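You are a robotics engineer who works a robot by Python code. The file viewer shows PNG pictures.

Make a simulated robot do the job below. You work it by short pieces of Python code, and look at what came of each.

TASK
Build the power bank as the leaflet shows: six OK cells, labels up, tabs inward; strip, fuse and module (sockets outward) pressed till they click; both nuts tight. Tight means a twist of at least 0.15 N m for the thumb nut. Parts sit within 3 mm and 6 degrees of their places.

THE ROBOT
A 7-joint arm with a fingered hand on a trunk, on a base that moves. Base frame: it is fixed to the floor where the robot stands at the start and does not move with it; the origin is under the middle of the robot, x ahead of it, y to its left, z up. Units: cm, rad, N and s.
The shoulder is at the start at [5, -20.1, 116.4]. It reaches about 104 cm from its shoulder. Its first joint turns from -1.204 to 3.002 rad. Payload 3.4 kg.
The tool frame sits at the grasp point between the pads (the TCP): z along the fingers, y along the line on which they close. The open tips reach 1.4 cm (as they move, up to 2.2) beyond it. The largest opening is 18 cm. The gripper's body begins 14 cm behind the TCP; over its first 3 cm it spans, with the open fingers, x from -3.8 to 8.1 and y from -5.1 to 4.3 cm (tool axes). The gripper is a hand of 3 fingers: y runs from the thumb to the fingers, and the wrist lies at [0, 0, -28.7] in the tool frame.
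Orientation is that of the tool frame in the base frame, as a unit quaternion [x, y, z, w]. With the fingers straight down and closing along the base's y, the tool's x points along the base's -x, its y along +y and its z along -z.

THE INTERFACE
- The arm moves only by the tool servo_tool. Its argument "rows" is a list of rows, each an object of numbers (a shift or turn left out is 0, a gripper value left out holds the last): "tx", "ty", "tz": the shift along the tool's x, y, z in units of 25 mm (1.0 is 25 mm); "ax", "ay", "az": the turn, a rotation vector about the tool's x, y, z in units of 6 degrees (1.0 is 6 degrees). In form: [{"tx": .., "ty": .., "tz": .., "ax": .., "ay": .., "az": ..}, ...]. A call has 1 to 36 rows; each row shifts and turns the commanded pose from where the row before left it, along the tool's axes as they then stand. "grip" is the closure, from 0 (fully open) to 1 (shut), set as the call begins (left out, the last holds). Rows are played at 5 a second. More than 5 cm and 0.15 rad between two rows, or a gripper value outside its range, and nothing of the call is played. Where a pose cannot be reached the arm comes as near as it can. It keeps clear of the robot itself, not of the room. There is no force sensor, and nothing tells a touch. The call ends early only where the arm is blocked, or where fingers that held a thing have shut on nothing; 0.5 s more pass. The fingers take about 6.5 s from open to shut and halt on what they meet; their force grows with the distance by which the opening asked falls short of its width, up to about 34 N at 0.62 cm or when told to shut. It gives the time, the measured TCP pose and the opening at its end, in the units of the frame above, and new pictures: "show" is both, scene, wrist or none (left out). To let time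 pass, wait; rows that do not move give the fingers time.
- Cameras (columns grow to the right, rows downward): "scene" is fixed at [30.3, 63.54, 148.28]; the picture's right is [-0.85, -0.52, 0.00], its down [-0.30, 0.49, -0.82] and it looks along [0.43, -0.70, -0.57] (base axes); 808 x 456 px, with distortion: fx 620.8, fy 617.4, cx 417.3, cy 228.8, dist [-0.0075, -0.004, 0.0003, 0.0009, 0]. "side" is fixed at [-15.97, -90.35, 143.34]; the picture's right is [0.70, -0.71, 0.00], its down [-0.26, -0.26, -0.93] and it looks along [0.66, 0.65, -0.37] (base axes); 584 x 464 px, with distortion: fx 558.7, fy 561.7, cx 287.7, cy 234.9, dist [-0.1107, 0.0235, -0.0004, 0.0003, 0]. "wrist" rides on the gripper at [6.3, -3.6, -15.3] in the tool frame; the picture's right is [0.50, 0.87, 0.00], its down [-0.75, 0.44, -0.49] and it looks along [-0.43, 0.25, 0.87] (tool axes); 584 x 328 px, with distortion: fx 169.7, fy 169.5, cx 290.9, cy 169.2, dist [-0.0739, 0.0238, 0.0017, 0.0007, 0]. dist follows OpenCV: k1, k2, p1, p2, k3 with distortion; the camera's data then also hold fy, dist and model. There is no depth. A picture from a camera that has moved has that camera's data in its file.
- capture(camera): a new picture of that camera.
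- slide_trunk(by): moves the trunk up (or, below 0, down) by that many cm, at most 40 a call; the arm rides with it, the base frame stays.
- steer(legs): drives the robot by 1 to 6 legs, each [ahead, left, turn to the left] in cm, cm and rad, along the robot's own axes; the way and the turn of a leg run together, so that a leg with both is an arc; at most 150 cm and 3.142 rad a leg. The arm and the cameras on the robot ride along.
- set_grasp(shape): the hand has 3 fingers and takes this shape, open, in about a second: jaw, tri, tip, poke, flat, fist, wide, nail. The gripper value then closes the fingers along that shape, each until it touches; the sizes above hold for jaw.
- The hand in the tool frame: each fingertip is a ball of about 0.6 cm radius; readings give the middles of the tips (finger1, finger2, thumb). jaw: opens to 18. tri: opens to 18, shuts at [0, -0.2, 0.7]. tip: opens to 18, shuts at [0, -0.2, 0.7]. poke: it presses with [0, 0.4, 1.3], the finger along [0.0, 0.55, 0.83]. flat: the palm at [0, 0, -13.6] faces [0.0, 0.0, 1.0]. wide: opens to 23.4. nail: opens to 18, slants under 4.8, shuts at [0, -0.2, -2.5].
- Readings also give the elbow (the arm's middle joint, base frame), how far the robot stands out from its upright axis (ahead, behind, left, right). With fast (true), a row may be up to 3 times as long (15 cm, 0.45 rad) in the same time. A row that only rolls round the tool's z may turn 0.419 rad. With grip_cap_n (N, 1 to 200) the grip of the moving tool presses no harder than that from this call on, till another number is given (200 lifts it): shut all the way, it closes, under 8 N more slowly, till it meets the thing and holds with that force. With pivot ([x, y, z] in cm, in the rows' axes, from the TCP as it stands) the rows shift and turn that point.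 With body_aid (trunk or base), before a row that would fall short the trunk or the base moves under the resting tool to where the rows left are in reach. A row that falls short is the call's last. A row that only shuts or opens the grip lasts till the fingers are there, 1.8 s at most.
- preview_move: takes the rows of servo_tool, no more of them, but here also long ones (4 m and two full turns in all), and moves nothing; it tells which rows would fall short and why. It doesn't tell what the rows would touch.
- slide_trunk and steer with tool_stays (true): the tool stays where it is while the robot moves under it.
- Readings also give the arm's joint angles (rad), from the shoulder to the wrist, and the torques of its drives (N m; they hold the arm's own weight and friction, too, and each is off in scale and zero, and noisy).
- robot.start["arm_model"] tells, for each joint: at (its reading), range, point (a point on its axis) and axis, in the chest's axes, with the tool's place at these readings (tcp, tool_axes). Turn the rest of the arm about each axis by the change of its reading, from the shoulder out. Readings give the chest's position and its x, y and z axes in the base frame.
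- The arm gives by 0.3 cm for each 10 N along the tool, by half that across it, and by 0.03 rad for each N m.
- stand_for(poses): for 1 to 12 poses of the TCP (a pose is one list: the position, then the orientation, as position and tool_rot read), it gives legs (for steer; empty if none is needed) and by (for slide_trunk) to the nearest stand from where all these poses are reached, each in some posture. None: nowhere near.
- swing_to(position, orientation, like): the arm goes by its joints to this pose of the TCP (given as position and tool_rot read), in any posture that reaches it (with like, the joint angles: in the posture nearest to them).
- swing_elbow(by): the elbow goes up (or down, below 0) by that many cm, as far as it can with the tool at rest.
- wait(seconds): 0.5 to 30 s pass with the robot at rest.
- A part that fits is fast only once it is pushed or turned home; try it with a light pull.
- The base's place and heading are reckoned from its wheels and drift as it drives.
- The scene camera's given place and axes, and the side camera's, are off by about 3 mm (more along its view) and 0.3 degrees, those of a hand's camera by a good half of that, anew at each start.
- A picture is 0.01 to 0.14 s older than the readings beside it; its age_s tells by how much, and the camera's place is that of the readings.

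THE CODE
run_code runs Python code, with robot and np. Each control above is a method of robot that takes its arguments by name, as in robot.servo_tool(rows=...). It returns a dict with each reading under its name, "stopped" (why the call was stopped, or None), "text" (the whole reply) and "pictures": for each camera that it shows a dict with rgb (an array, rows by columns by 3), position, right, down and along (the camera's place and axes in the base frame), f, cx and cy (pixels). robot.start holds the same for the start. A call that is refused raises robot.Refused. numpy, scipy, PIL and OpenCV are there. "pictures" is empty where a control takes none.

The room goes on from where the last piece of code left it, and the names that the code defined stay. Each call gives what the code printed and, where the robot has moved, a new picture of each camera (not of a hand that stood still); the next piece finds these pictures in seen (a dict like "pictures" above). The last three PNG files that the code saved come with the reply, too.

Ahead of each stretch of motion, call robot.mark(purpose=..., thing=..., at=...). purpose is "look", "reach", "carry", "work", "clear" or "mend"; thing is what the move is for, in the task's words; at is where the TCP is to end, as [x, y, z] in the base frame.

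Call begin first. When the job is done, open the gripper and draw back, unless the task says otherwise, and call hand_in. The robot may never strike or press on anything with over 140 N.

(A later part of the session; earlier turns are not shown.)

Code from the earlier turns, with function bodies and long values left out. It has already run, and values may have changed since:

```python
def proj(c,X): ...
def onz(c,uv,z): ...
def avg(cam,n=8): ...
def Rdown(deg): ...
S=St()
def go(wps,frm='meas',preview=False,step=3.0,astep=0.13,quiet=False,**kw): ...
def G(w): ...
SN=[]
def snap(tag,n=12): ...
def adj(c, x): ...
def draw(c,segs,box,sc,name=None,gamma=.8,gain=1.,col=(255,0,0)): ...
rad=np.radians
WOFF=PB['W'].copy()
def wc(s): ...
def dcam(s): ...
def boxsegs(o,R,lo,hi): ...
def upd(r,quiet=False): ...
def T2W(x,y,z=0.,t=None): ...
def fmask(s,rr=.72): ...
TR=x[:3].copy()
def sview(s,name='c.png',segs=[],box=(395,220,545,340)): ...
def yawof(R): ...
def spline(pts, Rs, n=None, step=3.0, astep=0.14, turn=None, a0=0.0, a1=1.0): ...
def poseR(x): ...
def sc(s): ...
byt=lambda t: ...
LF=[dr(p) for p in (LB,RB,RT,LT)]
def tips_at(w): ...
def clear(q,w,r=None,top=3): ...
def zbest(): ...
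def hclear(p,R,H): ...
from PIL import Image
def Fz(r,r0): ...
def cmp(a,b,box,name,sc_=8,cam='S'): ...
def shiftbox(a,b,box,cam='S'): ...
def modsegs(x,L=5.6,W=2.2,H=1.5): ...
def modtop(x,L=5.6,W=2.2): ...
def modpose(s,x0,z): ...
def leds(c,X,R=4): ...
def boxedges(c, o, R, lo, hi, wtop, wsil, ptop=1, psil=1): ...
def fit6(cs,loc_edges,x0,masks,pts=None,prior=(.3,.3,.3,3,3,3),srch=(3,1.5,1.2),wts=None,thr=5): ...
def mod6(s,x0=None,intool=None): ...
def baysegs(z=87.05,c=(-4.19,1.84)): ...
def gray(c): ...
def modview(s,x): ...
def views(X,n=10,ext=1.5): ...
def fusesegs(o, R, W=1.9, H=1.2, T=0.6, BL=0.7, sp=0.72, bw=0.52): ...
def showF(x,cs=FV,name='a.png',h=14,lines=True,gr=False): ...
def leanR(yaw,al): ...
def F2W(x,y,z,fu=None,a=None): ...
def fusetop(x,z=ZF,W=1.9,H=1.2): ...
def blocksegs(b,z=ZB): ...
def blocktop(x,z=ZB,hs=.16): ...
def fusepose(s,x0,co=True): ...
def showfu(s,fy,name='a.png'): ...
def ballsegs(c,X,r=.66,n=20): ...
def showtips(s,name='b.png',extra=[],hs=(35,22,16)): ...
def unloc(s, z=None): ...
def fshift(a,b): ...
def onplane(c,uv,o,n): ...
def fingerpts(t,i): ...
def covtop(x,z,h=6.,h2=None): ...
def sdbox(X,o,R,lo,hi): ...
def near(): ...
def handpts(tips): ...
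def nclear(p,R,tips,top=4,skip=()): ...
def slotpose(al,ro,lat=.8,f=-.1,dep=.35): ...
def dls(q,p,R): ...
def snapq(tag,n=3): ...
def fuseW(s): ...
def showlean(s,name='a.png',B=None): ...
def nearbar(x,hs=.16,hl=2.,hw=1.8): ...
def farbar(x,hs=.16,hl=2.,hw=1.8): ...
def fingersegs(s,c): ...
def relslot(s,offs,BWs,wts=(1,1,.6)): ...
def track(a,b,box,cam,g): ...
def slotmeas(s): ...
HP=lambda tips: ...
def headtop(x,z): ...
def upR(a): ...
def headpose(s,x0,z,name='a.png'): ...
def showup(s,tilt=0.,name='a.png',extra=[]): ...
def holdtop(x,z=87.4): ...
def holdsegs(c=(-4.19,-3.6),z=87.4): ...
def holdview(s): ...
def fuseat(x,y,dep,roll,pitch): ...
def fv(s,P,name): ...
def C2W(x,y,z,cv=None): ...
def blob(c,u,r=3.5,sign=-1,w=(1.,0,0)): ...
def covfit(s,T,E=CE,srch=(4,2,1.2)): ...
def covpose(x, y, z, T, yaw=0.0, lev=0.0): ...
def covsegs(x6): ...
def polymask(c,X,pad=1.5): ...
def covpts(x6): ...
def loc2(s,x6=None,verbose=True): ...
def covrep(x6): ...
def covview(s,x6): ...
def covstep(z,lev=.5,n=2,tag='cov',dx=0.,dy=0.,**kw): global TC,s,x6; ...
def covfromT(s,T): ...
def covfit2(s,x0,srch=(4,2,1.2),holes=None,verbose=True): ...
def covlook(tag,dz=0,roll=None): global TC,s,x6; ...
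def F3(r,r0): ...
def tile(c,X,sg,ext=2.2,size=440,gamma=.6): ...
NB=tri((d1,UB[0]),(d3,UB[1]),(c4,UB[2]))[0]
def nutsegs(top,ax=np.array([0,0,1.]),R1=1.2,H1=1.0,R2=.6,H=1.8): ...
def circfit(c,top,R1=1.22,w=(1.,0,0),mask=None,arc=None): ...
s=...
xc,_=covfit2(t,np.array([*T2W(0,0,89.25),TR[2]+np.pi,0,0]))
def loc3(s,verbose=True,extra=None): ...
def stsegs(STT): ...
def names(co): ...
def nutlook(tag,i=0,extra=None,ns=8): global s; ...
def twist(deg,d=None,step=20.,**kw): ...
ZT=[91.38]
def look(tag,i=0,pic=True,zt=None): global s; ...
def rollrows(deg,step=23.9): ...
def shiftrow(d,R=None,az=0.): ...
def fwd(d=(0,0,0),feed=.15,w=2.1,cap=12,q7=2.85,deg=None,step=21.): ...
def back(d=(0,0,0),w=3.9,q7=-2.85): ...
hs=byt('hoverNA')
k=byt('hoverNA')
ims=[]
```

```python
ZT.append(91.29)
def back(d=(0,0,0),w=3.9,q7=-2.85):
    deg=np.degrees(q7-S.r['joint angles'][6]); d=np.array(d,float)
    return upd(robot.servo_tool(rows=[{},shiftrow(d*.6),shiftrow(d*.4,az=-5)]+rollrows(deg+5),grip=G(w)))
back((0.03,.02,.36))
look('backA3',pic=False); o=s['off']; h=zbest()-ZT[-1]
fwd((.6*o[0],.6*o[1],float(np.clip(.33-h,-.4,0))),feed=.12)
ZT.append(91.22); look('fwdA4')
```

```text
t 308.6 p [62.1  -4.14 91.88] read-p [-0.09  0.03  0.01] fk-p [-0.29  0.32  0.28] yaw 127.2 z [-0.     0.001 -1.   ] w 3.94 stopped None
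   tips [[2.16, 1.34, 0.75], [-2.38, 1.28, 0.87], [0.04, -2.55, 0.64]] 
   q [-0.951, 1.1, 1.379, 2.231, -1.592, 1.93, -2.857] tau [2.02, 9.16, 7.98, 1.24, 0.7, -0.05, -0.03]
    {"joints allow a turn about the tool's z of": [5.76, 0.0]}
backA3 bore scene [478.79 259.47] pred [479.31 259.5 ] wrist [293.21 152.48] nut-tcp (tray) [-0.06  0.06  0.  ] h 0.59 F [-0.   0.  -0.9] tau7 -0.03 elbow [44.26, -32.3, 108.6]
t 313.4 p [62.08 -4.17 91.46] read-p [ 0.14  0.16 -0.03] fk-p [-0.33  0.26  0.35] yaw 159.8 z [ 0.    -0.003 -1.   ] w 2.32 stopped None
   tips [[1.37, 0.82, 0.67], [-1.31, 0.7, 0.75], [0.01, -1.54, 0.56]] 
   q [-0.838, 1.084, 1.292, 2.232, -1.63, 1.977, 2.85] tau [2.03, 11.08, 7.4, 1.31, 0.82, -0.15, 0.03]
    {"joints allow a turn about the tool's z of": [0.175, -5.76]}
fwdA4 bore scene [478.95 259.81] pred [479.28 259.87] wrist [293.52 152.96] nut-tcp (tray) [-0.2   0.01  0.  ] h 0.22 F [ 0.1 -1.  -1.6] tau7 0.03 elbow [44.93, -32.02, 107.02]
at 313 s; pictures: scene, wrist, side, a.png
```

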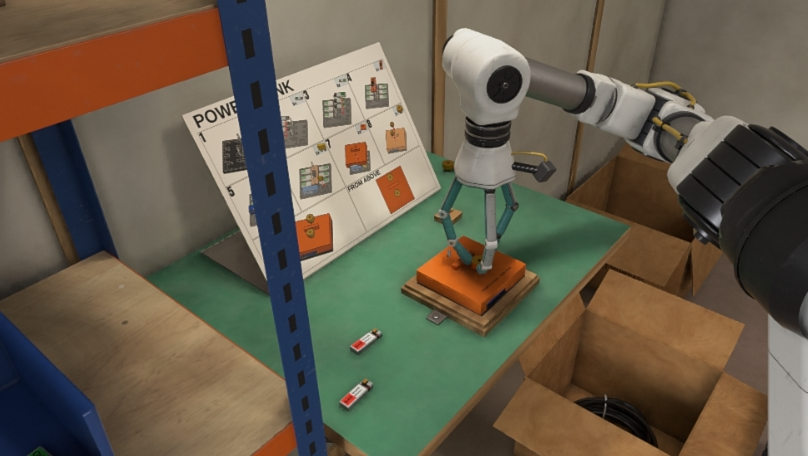

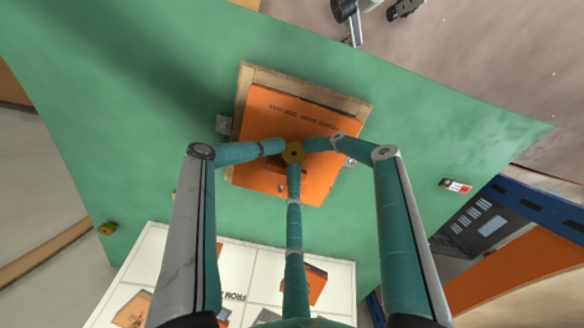

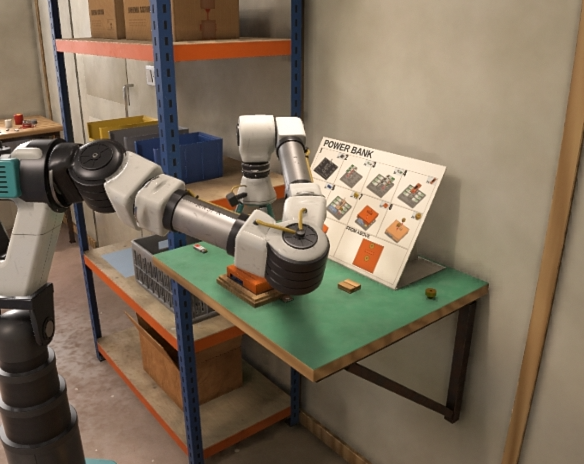

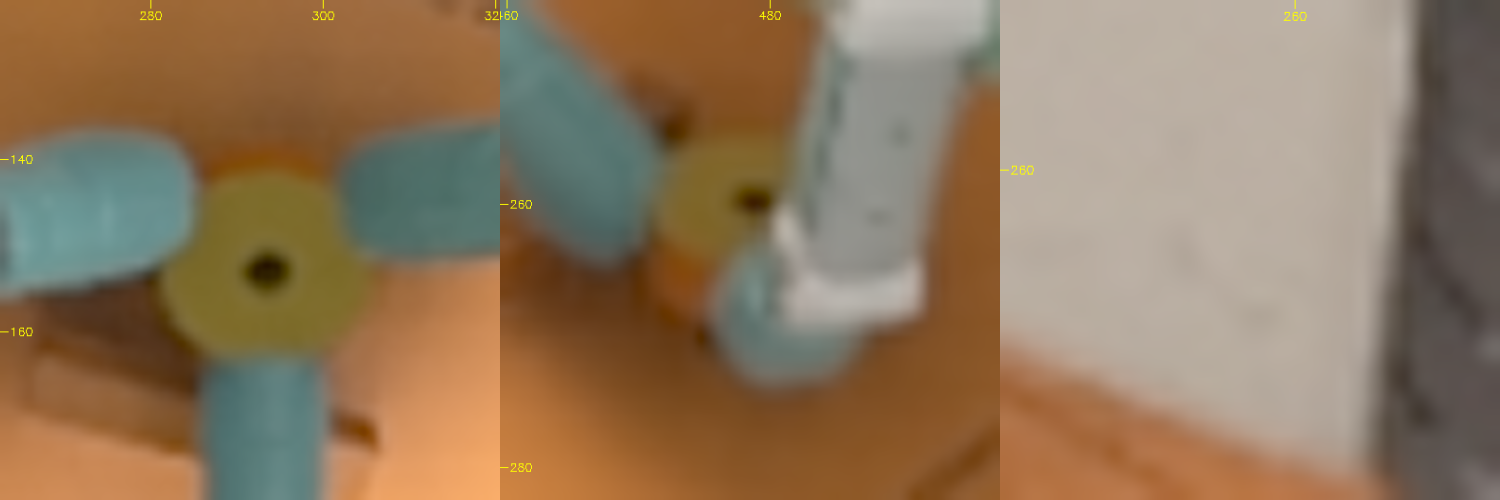

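```python
def cycle(k,i=0,dxy=(0,0),cap=12,w=2.1,hg=.36):
    h=zbest()-ZT[-1]; up=float(np.clip(91.85-zbest(),.15,.6))
    back((dxy[0],dxy[1],up))
    look('back'+k,i,pic=False); o=s['off']; h=zbest()-ZT[-1]
    fwd((.6*o[0],.6*o[1],float(np.clip(hg-h,-.55,0))),feed=.1,cap=cap,w=w)
    ZT.append(ZT[-1]-.07); look('fwd'+k,i)
cycle('A5',dxy=(-.08,0))
```

```text
t 318.2 p [62.03 -4.06 91.99] read-p [0.02 0.03 0.02] fk-p [-0.39  0.26  0.26] yaw 126.7 z [-0.002  0.    -1.   ] w 3.87 stopped None
   tips [[2.32, 1.29, 0.69], [-2.38, 1.29, 0.65], [0.0, -2.61, 0.67]] 
   q [-0.923, 1.098, 1.354, 2.232, -1.599, 1.939, -2.845] tau [1.33, 8.83, 7.91, 0.76, 0.57, -0.18, -0.04]
    {"joints allow a turn about the tool's z of": [5.76, 0.0]}
backA5 bore scene [478.72 259.66] pred [479.28 259.87] wrist [292.58 153.1 ] nut-tcp (tray) [ 0.07 -0.04  0.  ] h 0.78 F [-0.5  0.2  0.7] tau7 -0.04 elbow [44.29, -32.39, 108.05]
t 323.0 p [62.13 -4.21 91.37] read-p [-0.05  0.17  0.06] fk-p [-0.45  0.34  0.4 ] yaw 160.1 z [ 0.002 -0.002 -1.   ] w 2.26 stopped None
   tips [[1.26, 0.64, 0.61], [-1.37, 0.94, 0.65], [0.05, -1.58, 0.69]] 
   q [-0.829, 1.079, 1.288, 2.236, -1.63, 1.981, 2.843] tau [1.84, 10.03, 7.93, 0.94, 0.71, 0.14, 0.02]
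    {"joints allow a turn about the tool's z of": [0.175, -5.76]}
fwdA5 bore scene [478.81 260.17] pred [479.25 260.24] wrist [292.62 155.07] nut-tcp (tray) [ 0.06 -0.    0.  ] h 0.25 F [-0.1  0.7 -2. ] tau7 0.02 elbow [44.71, -31.98, 106.73]
at 323 s; pictures: scene, wrist, side, a.png
```

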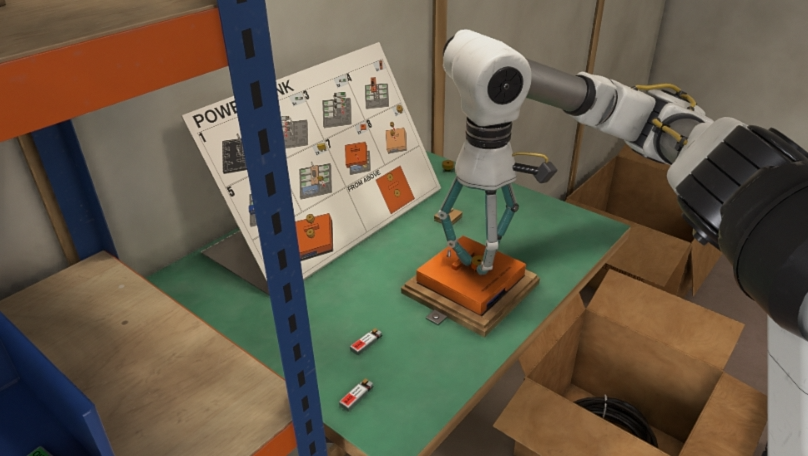

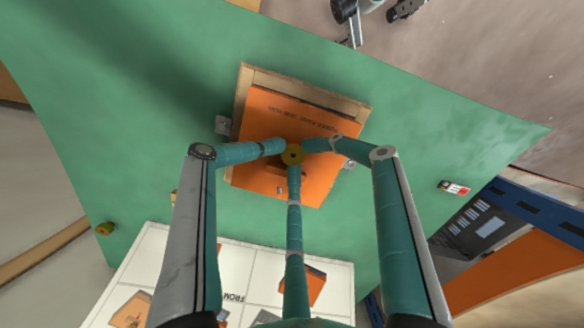

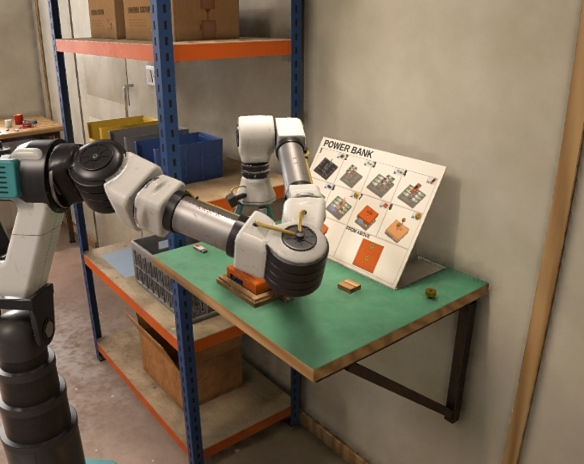

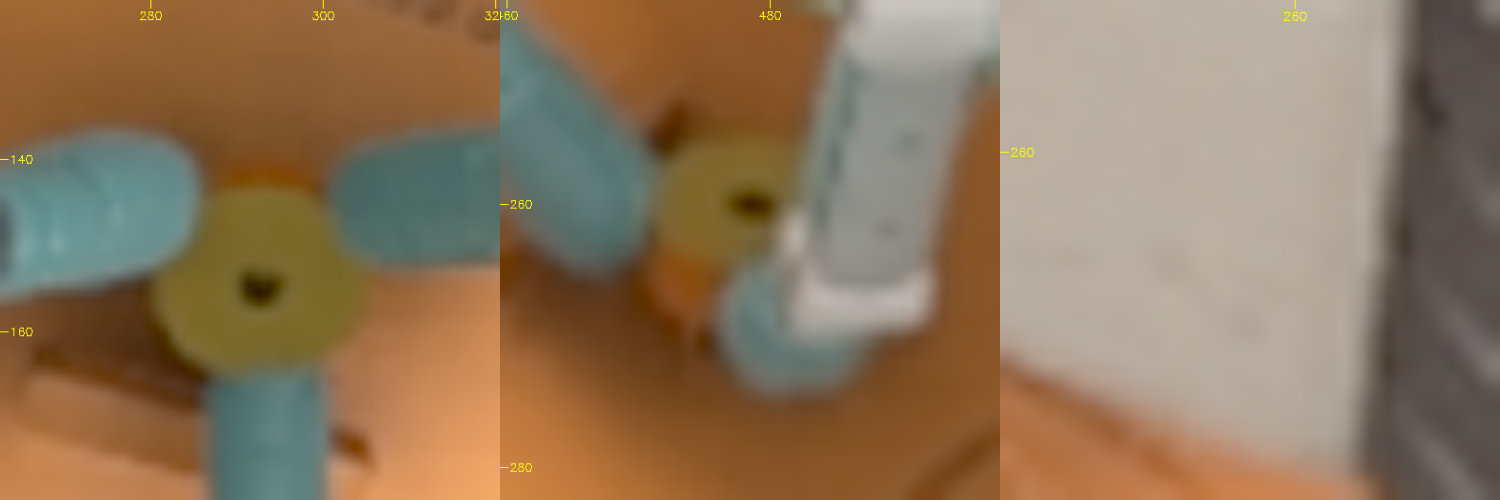

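```python
def cycle(k,i=0,dxy=(0,0),cap=14,w=2.1,hg=.36,feed=.15):
    up=float(np.clip(91.8-zbest(),.15,.6))
    back((dxy[0],dxy[1],up))
    look('back'+k,i,pic=False); o=s['off']; h=zbest()-ZT[-1]
    fwd((.6*o[0],.6*o[1],float(np.clip(hg-h,-.55,0))),feed=feed,cap=cap,w=w)
    ZT.append(ZT[-1]-.07); look('fwd'+k,i)
cycle('A6')
```

```text
t 327.8 p [61.96 -4.05 91.81] read-p [ 0.12 -0.13 -0.11] fk-p [-0.28  0.05  0.21] yaw 126.3 z [-0.004  0.002 -1.   ] w 3.95 stopped None
   tips [[2.27, 1.33, 0.61], [-2.22, 1.23, 0.75], [0.06, -2.52, 0.71]] 
   q [-0.906, 1.091, 1.339, 2.232, -1.606, 1.946, -2.843] tau [2.29, 9.93, 7.93, 0.79, 0.58, -0.22, -0.03]
    {"joints allow a turn about the tool's z of": [5.76, 0.0]}
backA6 bore scene [478.57 260.04] pred [479.25 260.24] wrist [293.38 153.99] nut-tcp (tray) [0.11 0.03 0.  ] h 0.6 F [-0.9 -0.4 -1.2] tau7 -0.03 elbow [44.41, -32.22, 107.84]
t 332.6 p [62.17 -4.08 91.41] read-p [-0.11  0.07  0.05] fk-p [-0.51  0.26  0.28] yaw 160.2 z [ 0.002 -0.004 -1.   ] w 2.15 stopped None
   tips [[1.48, 0.81, 0.74], [-1.17, 1.16, 0.72], [0.0, -1.89, 0.66]] 
   q [-0.81, 1.079, 1.276, 2.236, -1.635, 1.991, 2.847] tau [2.14, 11.32, 7.32, 1.32, 0.85, -0.05, 0.06]
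    {"joints allow a turn about the tool's z of": [0.175, -5.76]}
fwdA6 bore scene [478.94 260.28] pred [479.23 260.61] wrist [292.44 153.58] nut-tcp (tray) [-0.05 -0.05  0.  ] h 0.36 F [ 0.2 -0.8 -2.2] tau7 0.06 elbow [45.01, -31.84, 106.16]
at 333 s; pictures: scene, wrist, side, a.png
```

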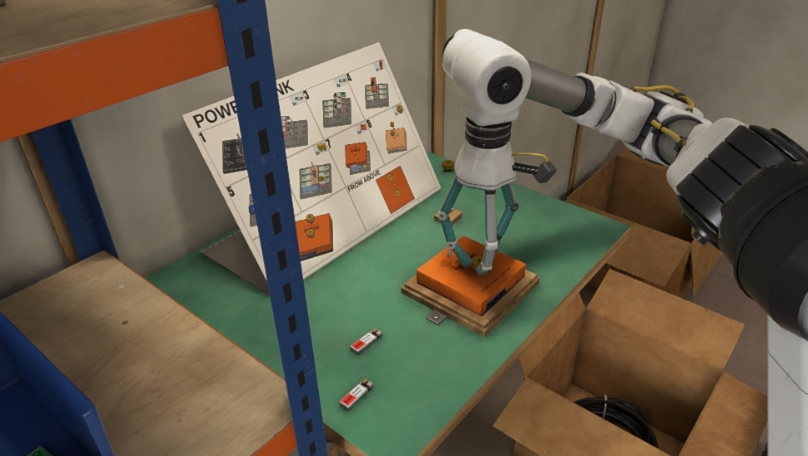

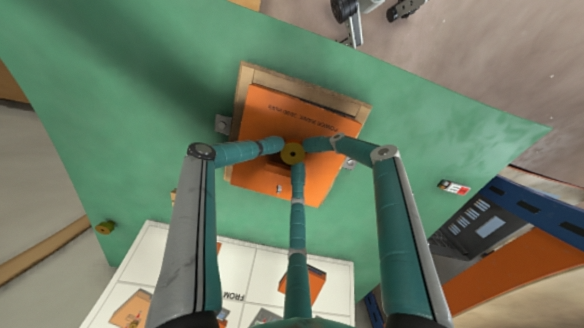

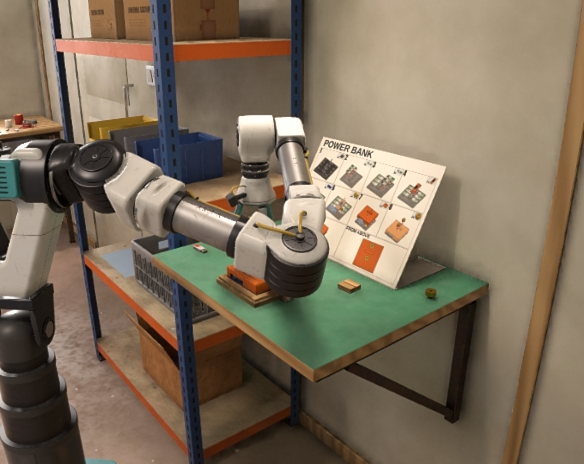

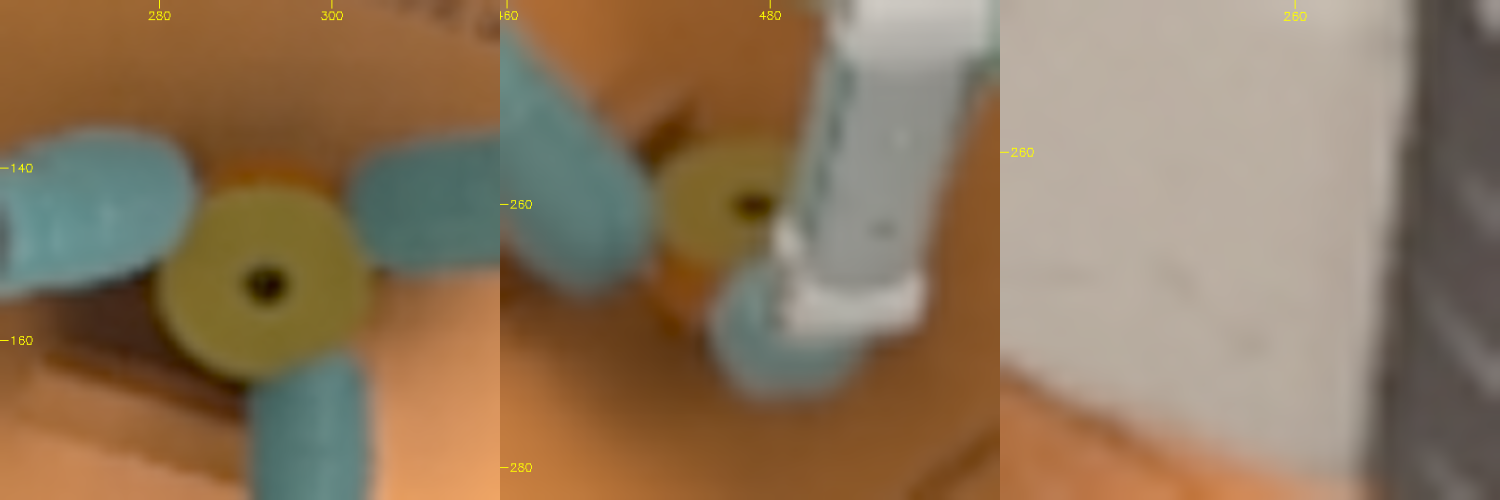

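```python
ZT.append(91.13)
back((0,0,.35),q7=S.r['joint angles'][6]-rad(62))
look('backA7',pic=False); o=s['off']; h=zbest()-ZT[-1]
upd(robot.servo_tool(rows=[shiftrow((.7*o[0],.7*o[1],.22-h)),{},{},{},{}],grip=G(1.6),grip_cap_n=30))
look('firmA')
```

```text
t 335.2 p [61.99 -4.14 91.64] read-p [-0.06  0.15  0.06] fk-p [-0.38  0.26  0.34] yaw 222.0 z [-0.003  0.    -1.   ] w 3.83 stopped None
   tips [[2.18, 1.27, 0.69], [-2.32, 1.32, 0.77], [-0.03, -2.56, 0.79]] 
   q [-0.817, 1.082, 1.286, 2.231, -1.625, 1.993, 1.766] tau [2.26, 11.54, 7.63, 1.32, 0.55, -0.09, -0.07]
    {"joints allow a turn about the tool's z of": [1.222, -4.712]}
backA7 bore scene [478.91 259.68] pred [479.25 260.34] wrist [292.23 151.53] nut-tcp (tray) [ 0.02 -0.21  0.  ] h 0.54 F [-0.8 -0.4 -2.5] tau7 -0.07 elbow [44.97, -31.58, 106.64]
t 336.7 p [62.1  -4.31 91.33] read-p [-0.09  0.15  0.09] fk-p [-0.5   0.3   0.33] yaw 221.9 z [-0.003  0.002 -1.   ] w 2.57 stopped None
   tips [[1.19, 0.82, 0.63], [-1.22, 0.87, 0.6], [-0.05, -1.49, 0.56]] 
   q [-0.819, 1.072, 1.283, 2.232, -1.632, 1.988, 1.761] tau [2.3, 10.77, 8.55, 0.77, 0.45, -0.06, -0.09]
    {"joints allow a turn about the tool's z of": [1.222, -4.712]}
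firmA bore scene [478.92 259.71] pred [479.25 260.34] wrist [292.52 154.16] nut-tcp (tray) [ 0.02 -0.05  0.  ] h 0.25 F [-1.5  0.6 -3.6] tau7 -0.09 elbow [44.59, -31.57, 106.32]
at 337 s; pictures: scene, wrist, side, a.png
```

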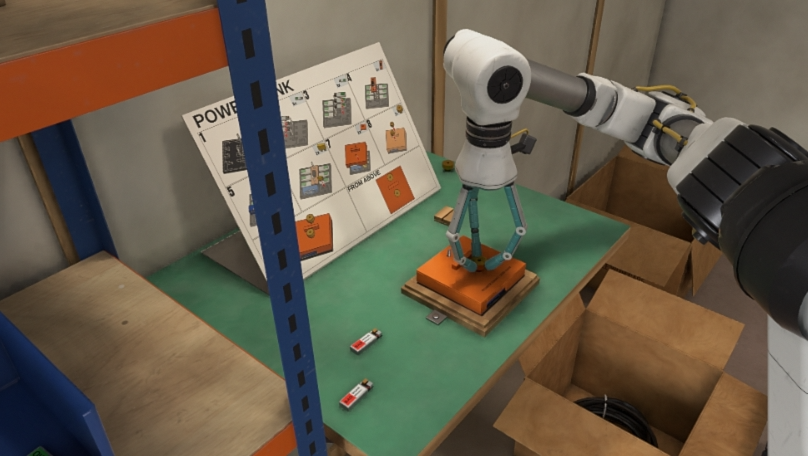

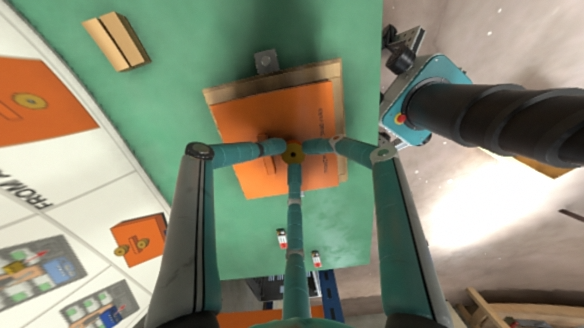

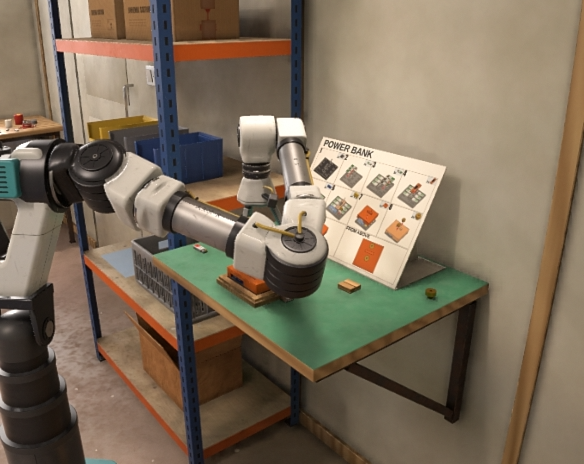

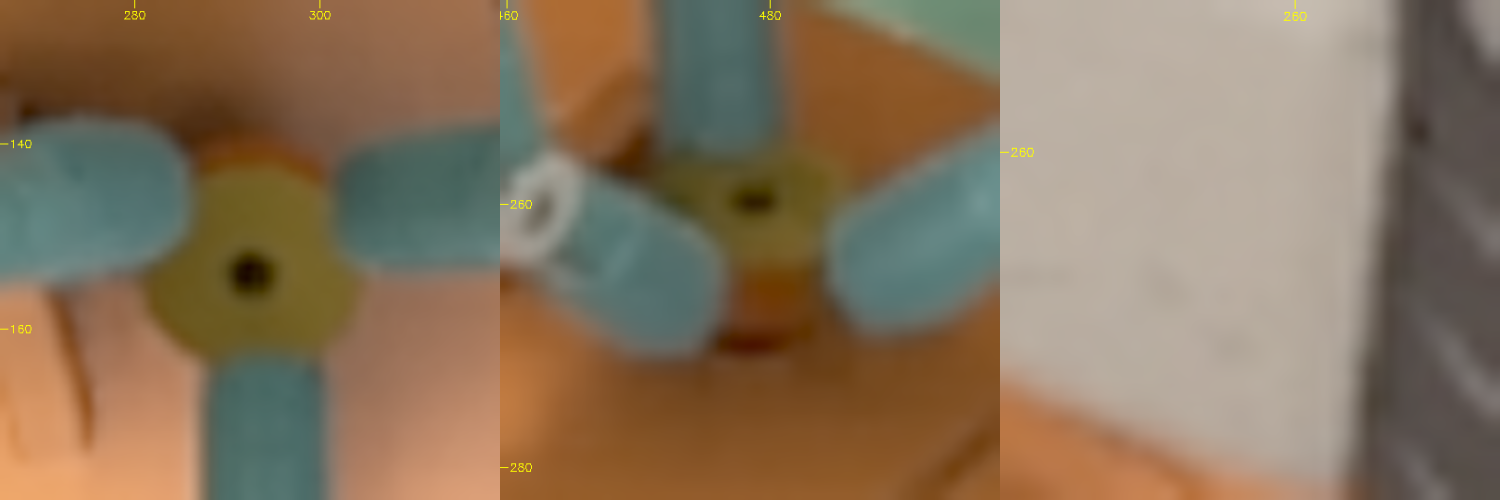

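```python
def tighten(maxdeg=48,step=12,goal=.33):
    tot=0
    while tot<maxdeg and S.r['joint angles'][6]+rad(step)<2.9:
        r=upd(robot.servo_tool(rows=[dict(az=step/12)]*2),quiet=True); tot+=step
        print(tot,'t',r['time_s'],'tau7',r['joint torques'][6],'q7',r['joint angles'][6],'w',r['grip_width'],r['fingertips'],r['stopped'])
        if r['joint torques'][6]>=goal or r['stopped']: break
tighten(24)
look('tightA1')
```

```text
12 t 337.7 tau7 0.04 q7 1.965 w 2.55 [[1.49, 0.64, 0.51], [-0.96, 0.98, 0.51], [-0.05, -1.49, 0.56]] None
24 t 338.7 tau7 0.23 q7 2.168 w 2.53 [[1.62, 0.23, 0.57], [-0.73, 1.13, 0.5], [0.0, -1.68, 0.48]] None
tightA1 bore scene [479.54 259.46] pred [479.25 260.34] wrist [293.17 152.38] nut-tcp (tray) [-0.15 -0.16  0.  ] h 0.3 F [ 0.3  4.1 -3.5] tau7 0.23 elbow [44.83, -31.79, 106.28]
at 339 s; pictures: scene, wrist, side, a.png
```

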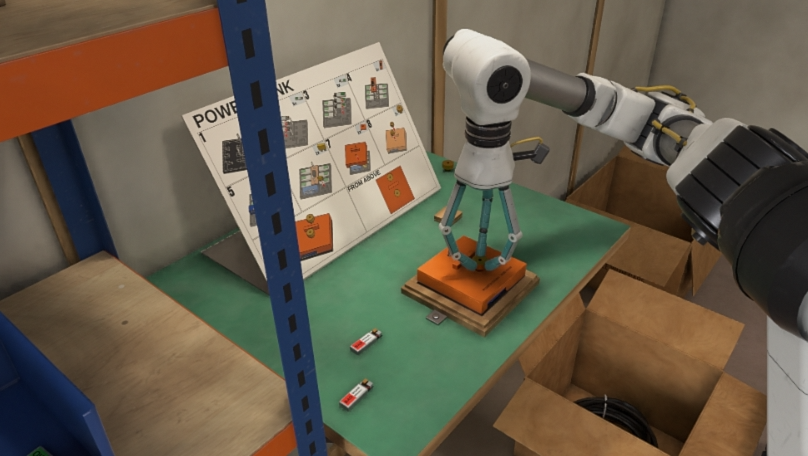

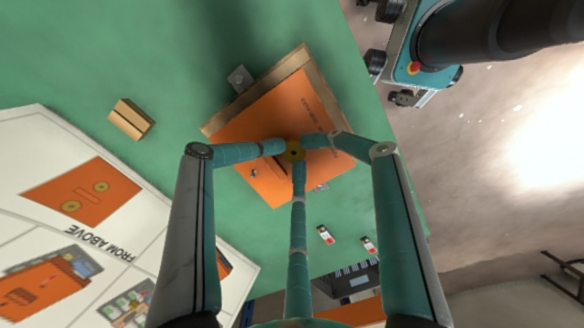

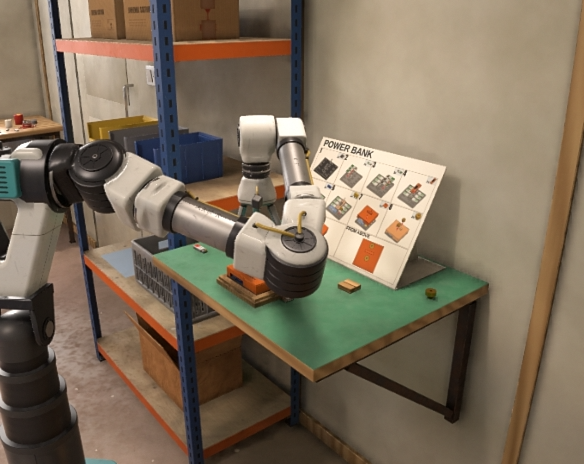

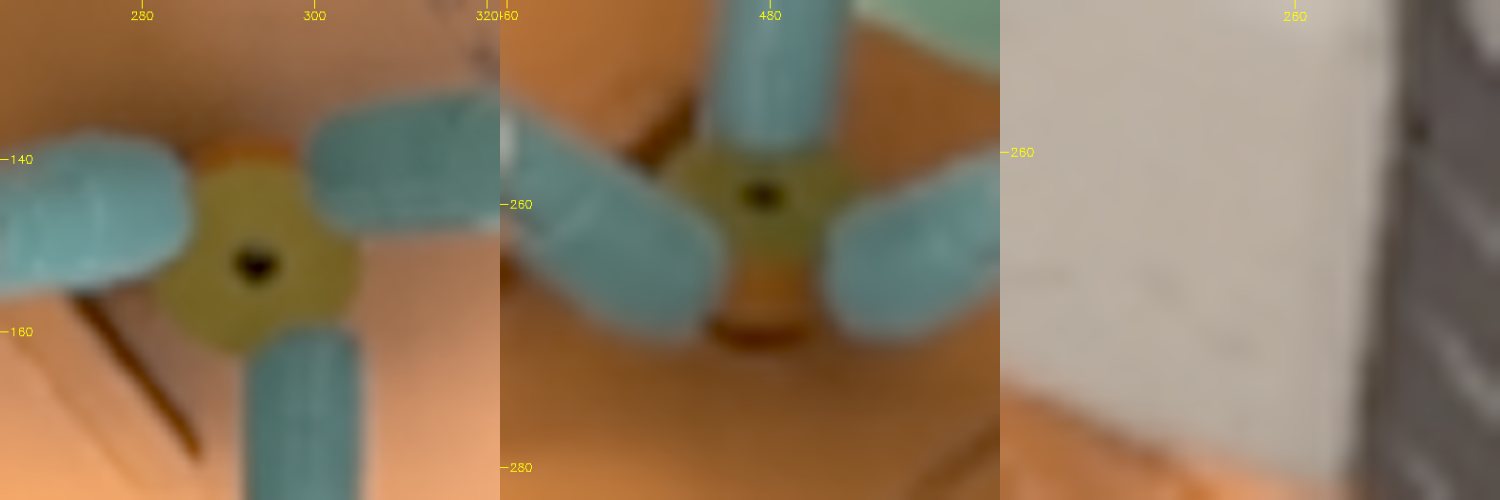

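```python
tighten(10,10)
look('tightA2')
```

```text
10 t 339.7 tau7 0.34 q7 2.34 w 2.53 [[1.5, 0.47, 0.58], [-0.77, 1.06, 0.46], [0.0, -1.68, 0.48]] None
tightA2 bore scene [479.56 259.67] pred [479.25 260.34] wrist [292.86 152.44] nut-tcp (tray) [-0.16 -0.16  0.  ] h 0.26 F [ 0.6  3.2 -2.5] tau7 0.34 elbow [44.63, -31.83, 105.94]
at 340 s; pictures: scene, wrist, side, a.png
```

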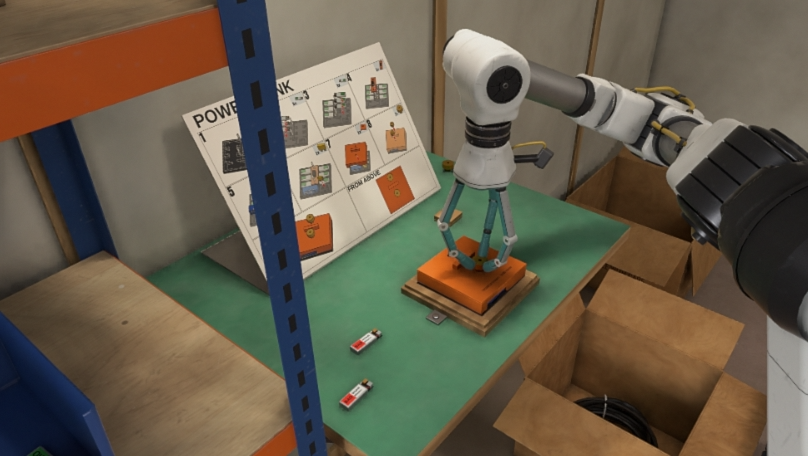

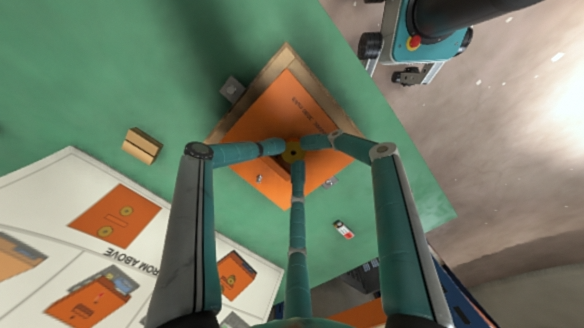

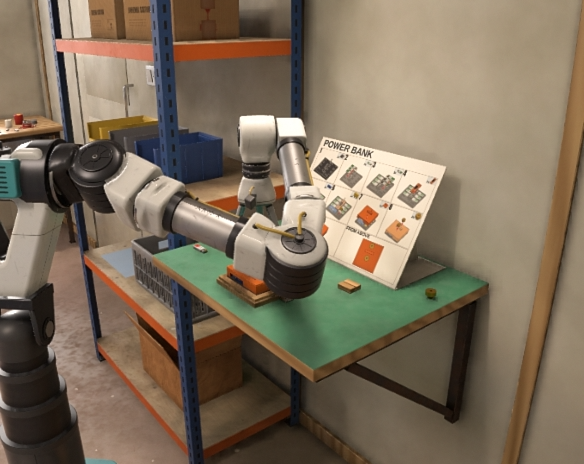

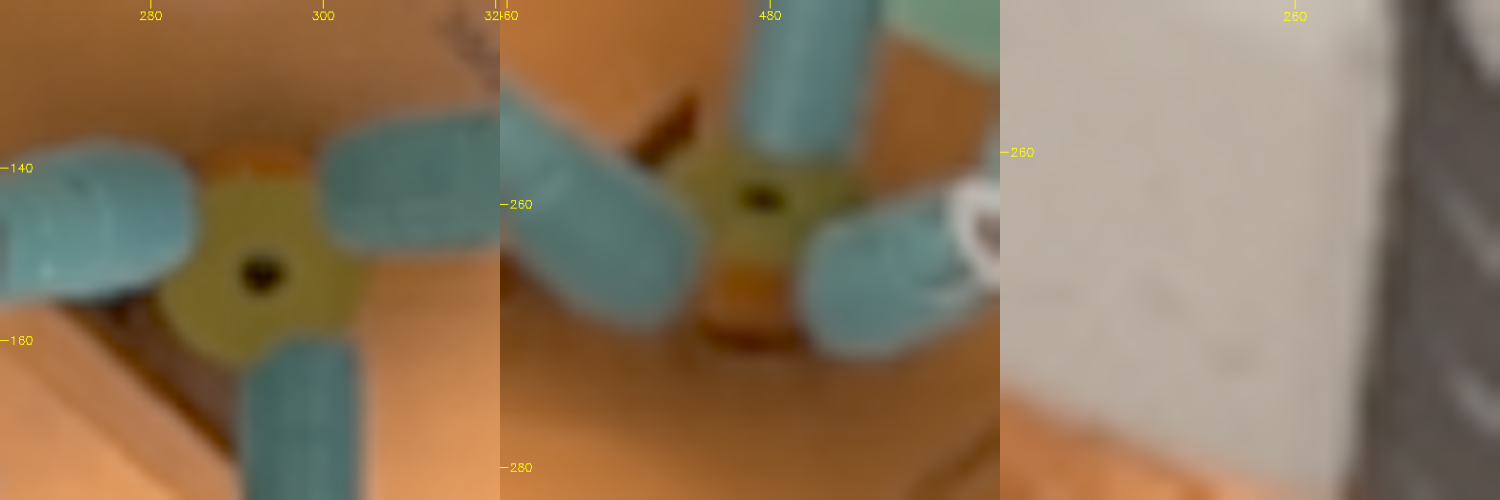

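```python
obs=[]
for k in SN[-45:]:
    c=adj(k.get('W0',k['W']),WOFF); d=NB-c['position']
    if d@c['along']<5: continue
    u=proj(c,NB)
    if 12<u[0]<572 and 12<u[1]<316 and not fmask(k,1.2)[int(u[1]),int(u[0])] and np.linalg.norm(d)<42:
        uu=blob(c,u,2.5); print(k['tag'],u.round(1),uu.round(1),onz(c,uu,86.95).round(2))
Rb=Rdown(300); pb=np.r_[NB[:2],89.7]; p=S.p.copy()
w1=[(p,None),(p+[0,0,.15],None),(p+[0,0,.5],None),(p+[0,0,1.2],None),(p+[.1,-.4,2.1],None)]
Sp,SR=S.p.copy(),S.R.copy(); S.p=w1[-1][0]
wp=spline([S.p+[2,-6,.6],[71,-33,93.5],[80,-36.5,92.3],pb+[-.3,-.2,1.5],pb],Rb,n=19,turn=300-yawof(S.R)%360,a1=.8); S.p=Sp
H=HP(tips_at(4.)); print([(w[0].round(1).tolist(),round(hclear(w[0],w[1],H),1),nclear(w[0],w[1],tips_at(4.),1,skip=('cover',))[0][0]) for w in wp])
q=np.array(S.r['joint angles']); o=[]
for w in wp: q=dls(q,w[0],w[1]); o.append(clear(q,4.,top=1)[0])
print(o,q.round(2),clear(q,4.,top=8))
go(w1+wp,astep=.149,preview=True)
```

```text
hoverNA [568.2 159.6] [572.  160.1] [ 85.5  -35.39  86.95]
hoverSA [470.8 195.8] [472.2 196.4] [ 85.46 -35.4   86.95]
[([62.7, -5.7, 93.6], np.float64(20.5), 1.84), ([63.2, -7.3, 93.7], np.float64(20.2), 1.93), ([63.8, -9.2, 93.7], np.float64(19.2), 2.67), ([64.5, -11.3, 93.8], np.float64(18.1), 4.08), ([65.2, -13.7, 93.8], np.float64(17.0), 5.06), ([66.0, -16.2, 93.8], np.float64(15.8), 5.69), ([66.8, -18.8, 93.8], np.float64(14.6), 6.8), ([67.6, -21.6, 93.8], np.float64(13.5), 7.32), ([68.5, -24.4, 93.7], np.float64(12.3), 7.24), ([69.5, -27.1, 93.6], np.float64(11.0), 7.15), ([70.8, -29.7, 93.5], np.float64(10.0), 7.02), ([72.3, -32.1, 93.3], np.float64(9.1), 6.85), ([74.3, -34.1, 93.1], np.float64(8.1), 6.61), ([76.6, -35.2, 92.7], np.float64(6.8), 6.3), ([78.9, -35.8, 92.4], np.float64(5.6), 5.95), ([81.1, -36.1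, 92.0], np.float64(4.4), 5.57), ([83.0, -35.9, 91.6], np.float64(3.5), 5.14), ([84.5, -35.5, 90.8], np.float64(3.1), 4.38), ([85.2, -35.3, 89.7], np.float64(3.1), 3.25)]
[(11.3, 'elbow', 'bench'), (11.6, 'elbow', 'bench'), (11.9, 'elbow', 'bench'), (12.0, 'elbow', 'bench'), (12.2, 'elbow', 'bench'), (12.3, 'elbow', 'bench'), (12.4, 'elbow', 'bench'), (12.6, 'elbow', 'bench'), (12.0, 'f2', 'leaf'), (10.8, 'f2', 'leaf'), (9.7, 'f2', 'leaf'), (8.8, 'f2', 'leaf'), (7.9, 'f2', 'leaf'), (6.6, 'f2', 'leaf'), (5.4, 'f2', 'leaf'), (4.3, 'f2', 'leaf'), (3.4, 'f2', 'leaf'), (3.0, 'f2', 'leaf'), (3.0, 'f2', 'leaf')] [-1.13  1.28  1.52  0.94 -1.82  1.74 -0.74] [(3.0, 'f2', 'leaf'), (4.4, 'hand', 'leaf'), (4.8, 'f1', 'leaf'), (8.1, 'cam', 'leaf'), (8.4, 'cam', 'wall'), (9.0, 'f0', 'leaf'), (9.8, 'wrist', 'leaf'), (11.7, 'f2', 'wall')]
24 every row is in reach
fingertips at the last pose, as now bent (base frame): [[85.2, -37.2, 89.4], [83.6, -35.4, 89.5], [86.2, -34.9, 89.5]]
at 340 s; pictures: scene, wrist, side
```

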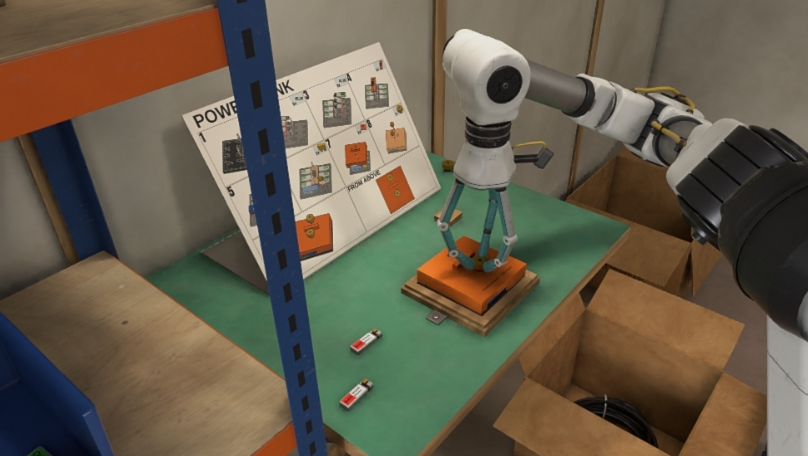

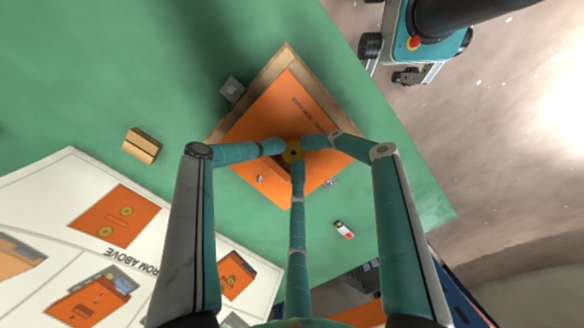

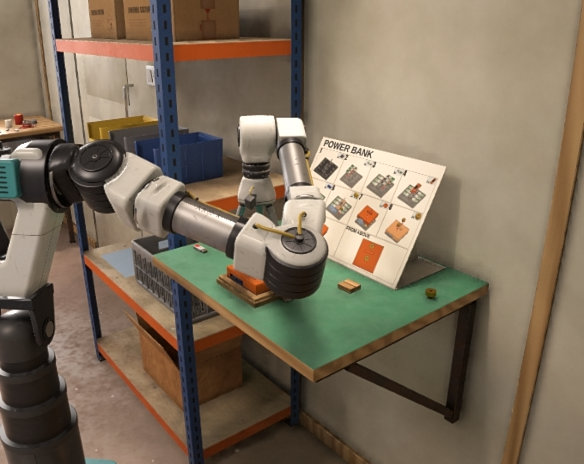

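```python
sg=[(LF[i]+(LF[(i+1)%4]-LF[i])*a,LF[i]+(LF[(i+1)%4]-LF[i])*(a+.1)) for i in range(4) for a in np.arange(0,1,.1)]
def vis(c,sg): return [g for g in sg if min((g[0]-c['position'])@c['along']/np.linalg.norm(g[0]-c['position']),(g[1]-c['position'])@c['along']/np.linalg.norm(g[1]-c['position']))>.45]
k=[x for x in SN if x['tag']=='hoverSA'][0]
a=np.vstack([draw(c,vis(c,sg),(0,0,584,328),2) for c in (wc(k),wc(byt('hoverCov')))]); b=draw(dcam(s),sg,(380,140,480,304),8)
Image.fromarray(np.hstack([a,b])).save('a.png')
```

```text
at 340 s; pictures: a.png
```

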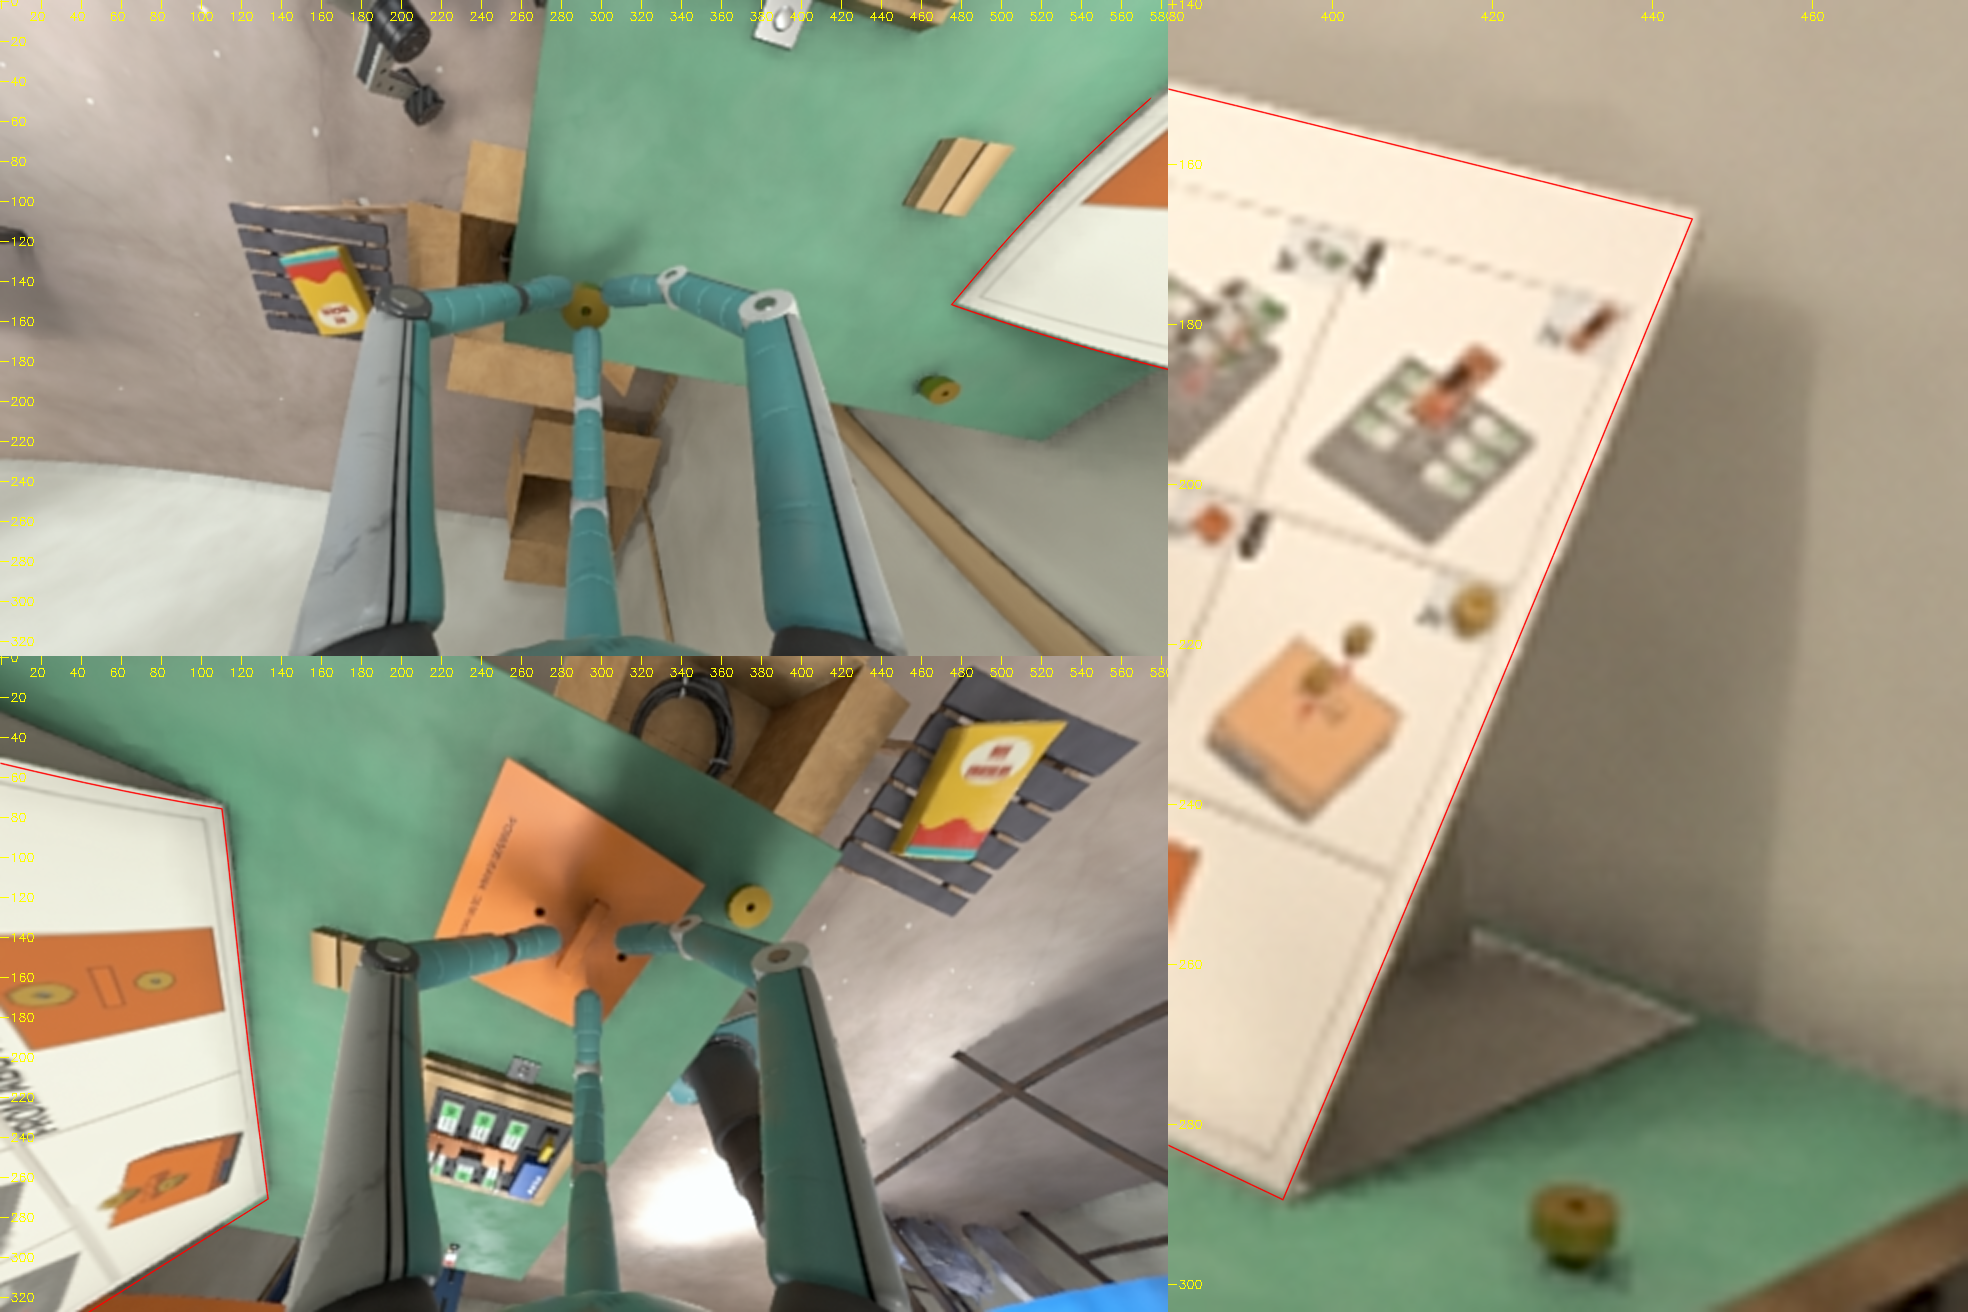

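```python
NB=np.array([85.35,-35.35,86.95]); pb=np.r_[NB[:2],89.7]; p=S.p.copy()
robot.mark(purpose='clear',thing='thumb nut',at=[float(v) for v in p+[0,-.4,2.1]])
go([(p,None),(p+[0,0,.05],None),(p+[0,0,.3],None),(p+[0,0,1.0],None),(p+[0,-.2,2.1],None)],grip=G(4.0))
sA=snap('nutAfree',8)
robot.mark(purpose='reach',thing='thumb nut',at=[float(NB[0]),float(NB[1]),87.25])
wp=spline([S.p+[2,-6,.6],[71,-33,93.5],[80,-36.5,92.3],pb+[-.3,-.2,1.5],pb],Rb,n=19,turn=300-yawof(S.R)%360,a1=.8)
go(wp,astep=.149)
s=snap('hoverNB',12); c=wc(s); u=blob(c,proj(c,NB),5); u=blob(c,u); print(u,proj(c,NB),onz(c,u,86.95))
Image.fromarray(np.hstack([tile(k,NB-[0,0,.5],nutsegs(NB),ext=4,size=600) for k in (c,sc(s),dcam(s))])).save('a.png')
s['S']=avg('scene',12); sview(s,'b.png')
```

```text
t 342.1 p [62.   -4.27 93.46] read-p [ 0.15 -0.05  0.01] fk-p [-0.33  0.09  0.25] yaw 188.2 z [-0.003  0.004 -1.   ] w 3.83 stopped None
   tips [[2.26, 1.23, 0.61], [-2.34, 1.41, 0.77], [0.02, -2.6, 0.83]] 
   q [-0.841, 1.1, 1.349, 2.224, -1.585, 2.014, 2.365] tau [2.22, 10.98, 7.43, 1.14, 0.52, -0.02, 0.01]
    {"joints allow a turn about the tool's z of": [0.524, -5.236]}
   rows 5 err [-0.15 -0.02  0.02] [-0.06  0.12 -0.48]
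t 346.3 p [ 85.35 -35.61  89.87] read-p [0.02 0.17 0.17] fk-p [-0.35  0.21  0.6 ] yaw 300.1 z [ 0.004 -0.002 -1.   ] w 3.83 stopped None
   tips [[2.26, 1.23, 0.61], [-2.34, 1.41, 0.77], [0.02, -2.6, 0.83]] 
   q [-0.866, 1.269, 1.45, 0.951, -1.997, 1.822, -0.766] tau [2.5, 15.12, 7.94, 4.28, 0.67, -0.23, 0.02]
    {"joints allow a turn about the tool's z of": [3.84, -2.094]}
   rows 19 err [-0.   -0.26  0.17] [-0.12 -0.22  0.1 ]
[293.46478202 145.81764188] [290.59348245 145.9938754 ] [ 85.205656   -35.64542008  86.95      ]
at 346 s; pictures: scene, wrist, side, a.png, b.png
```

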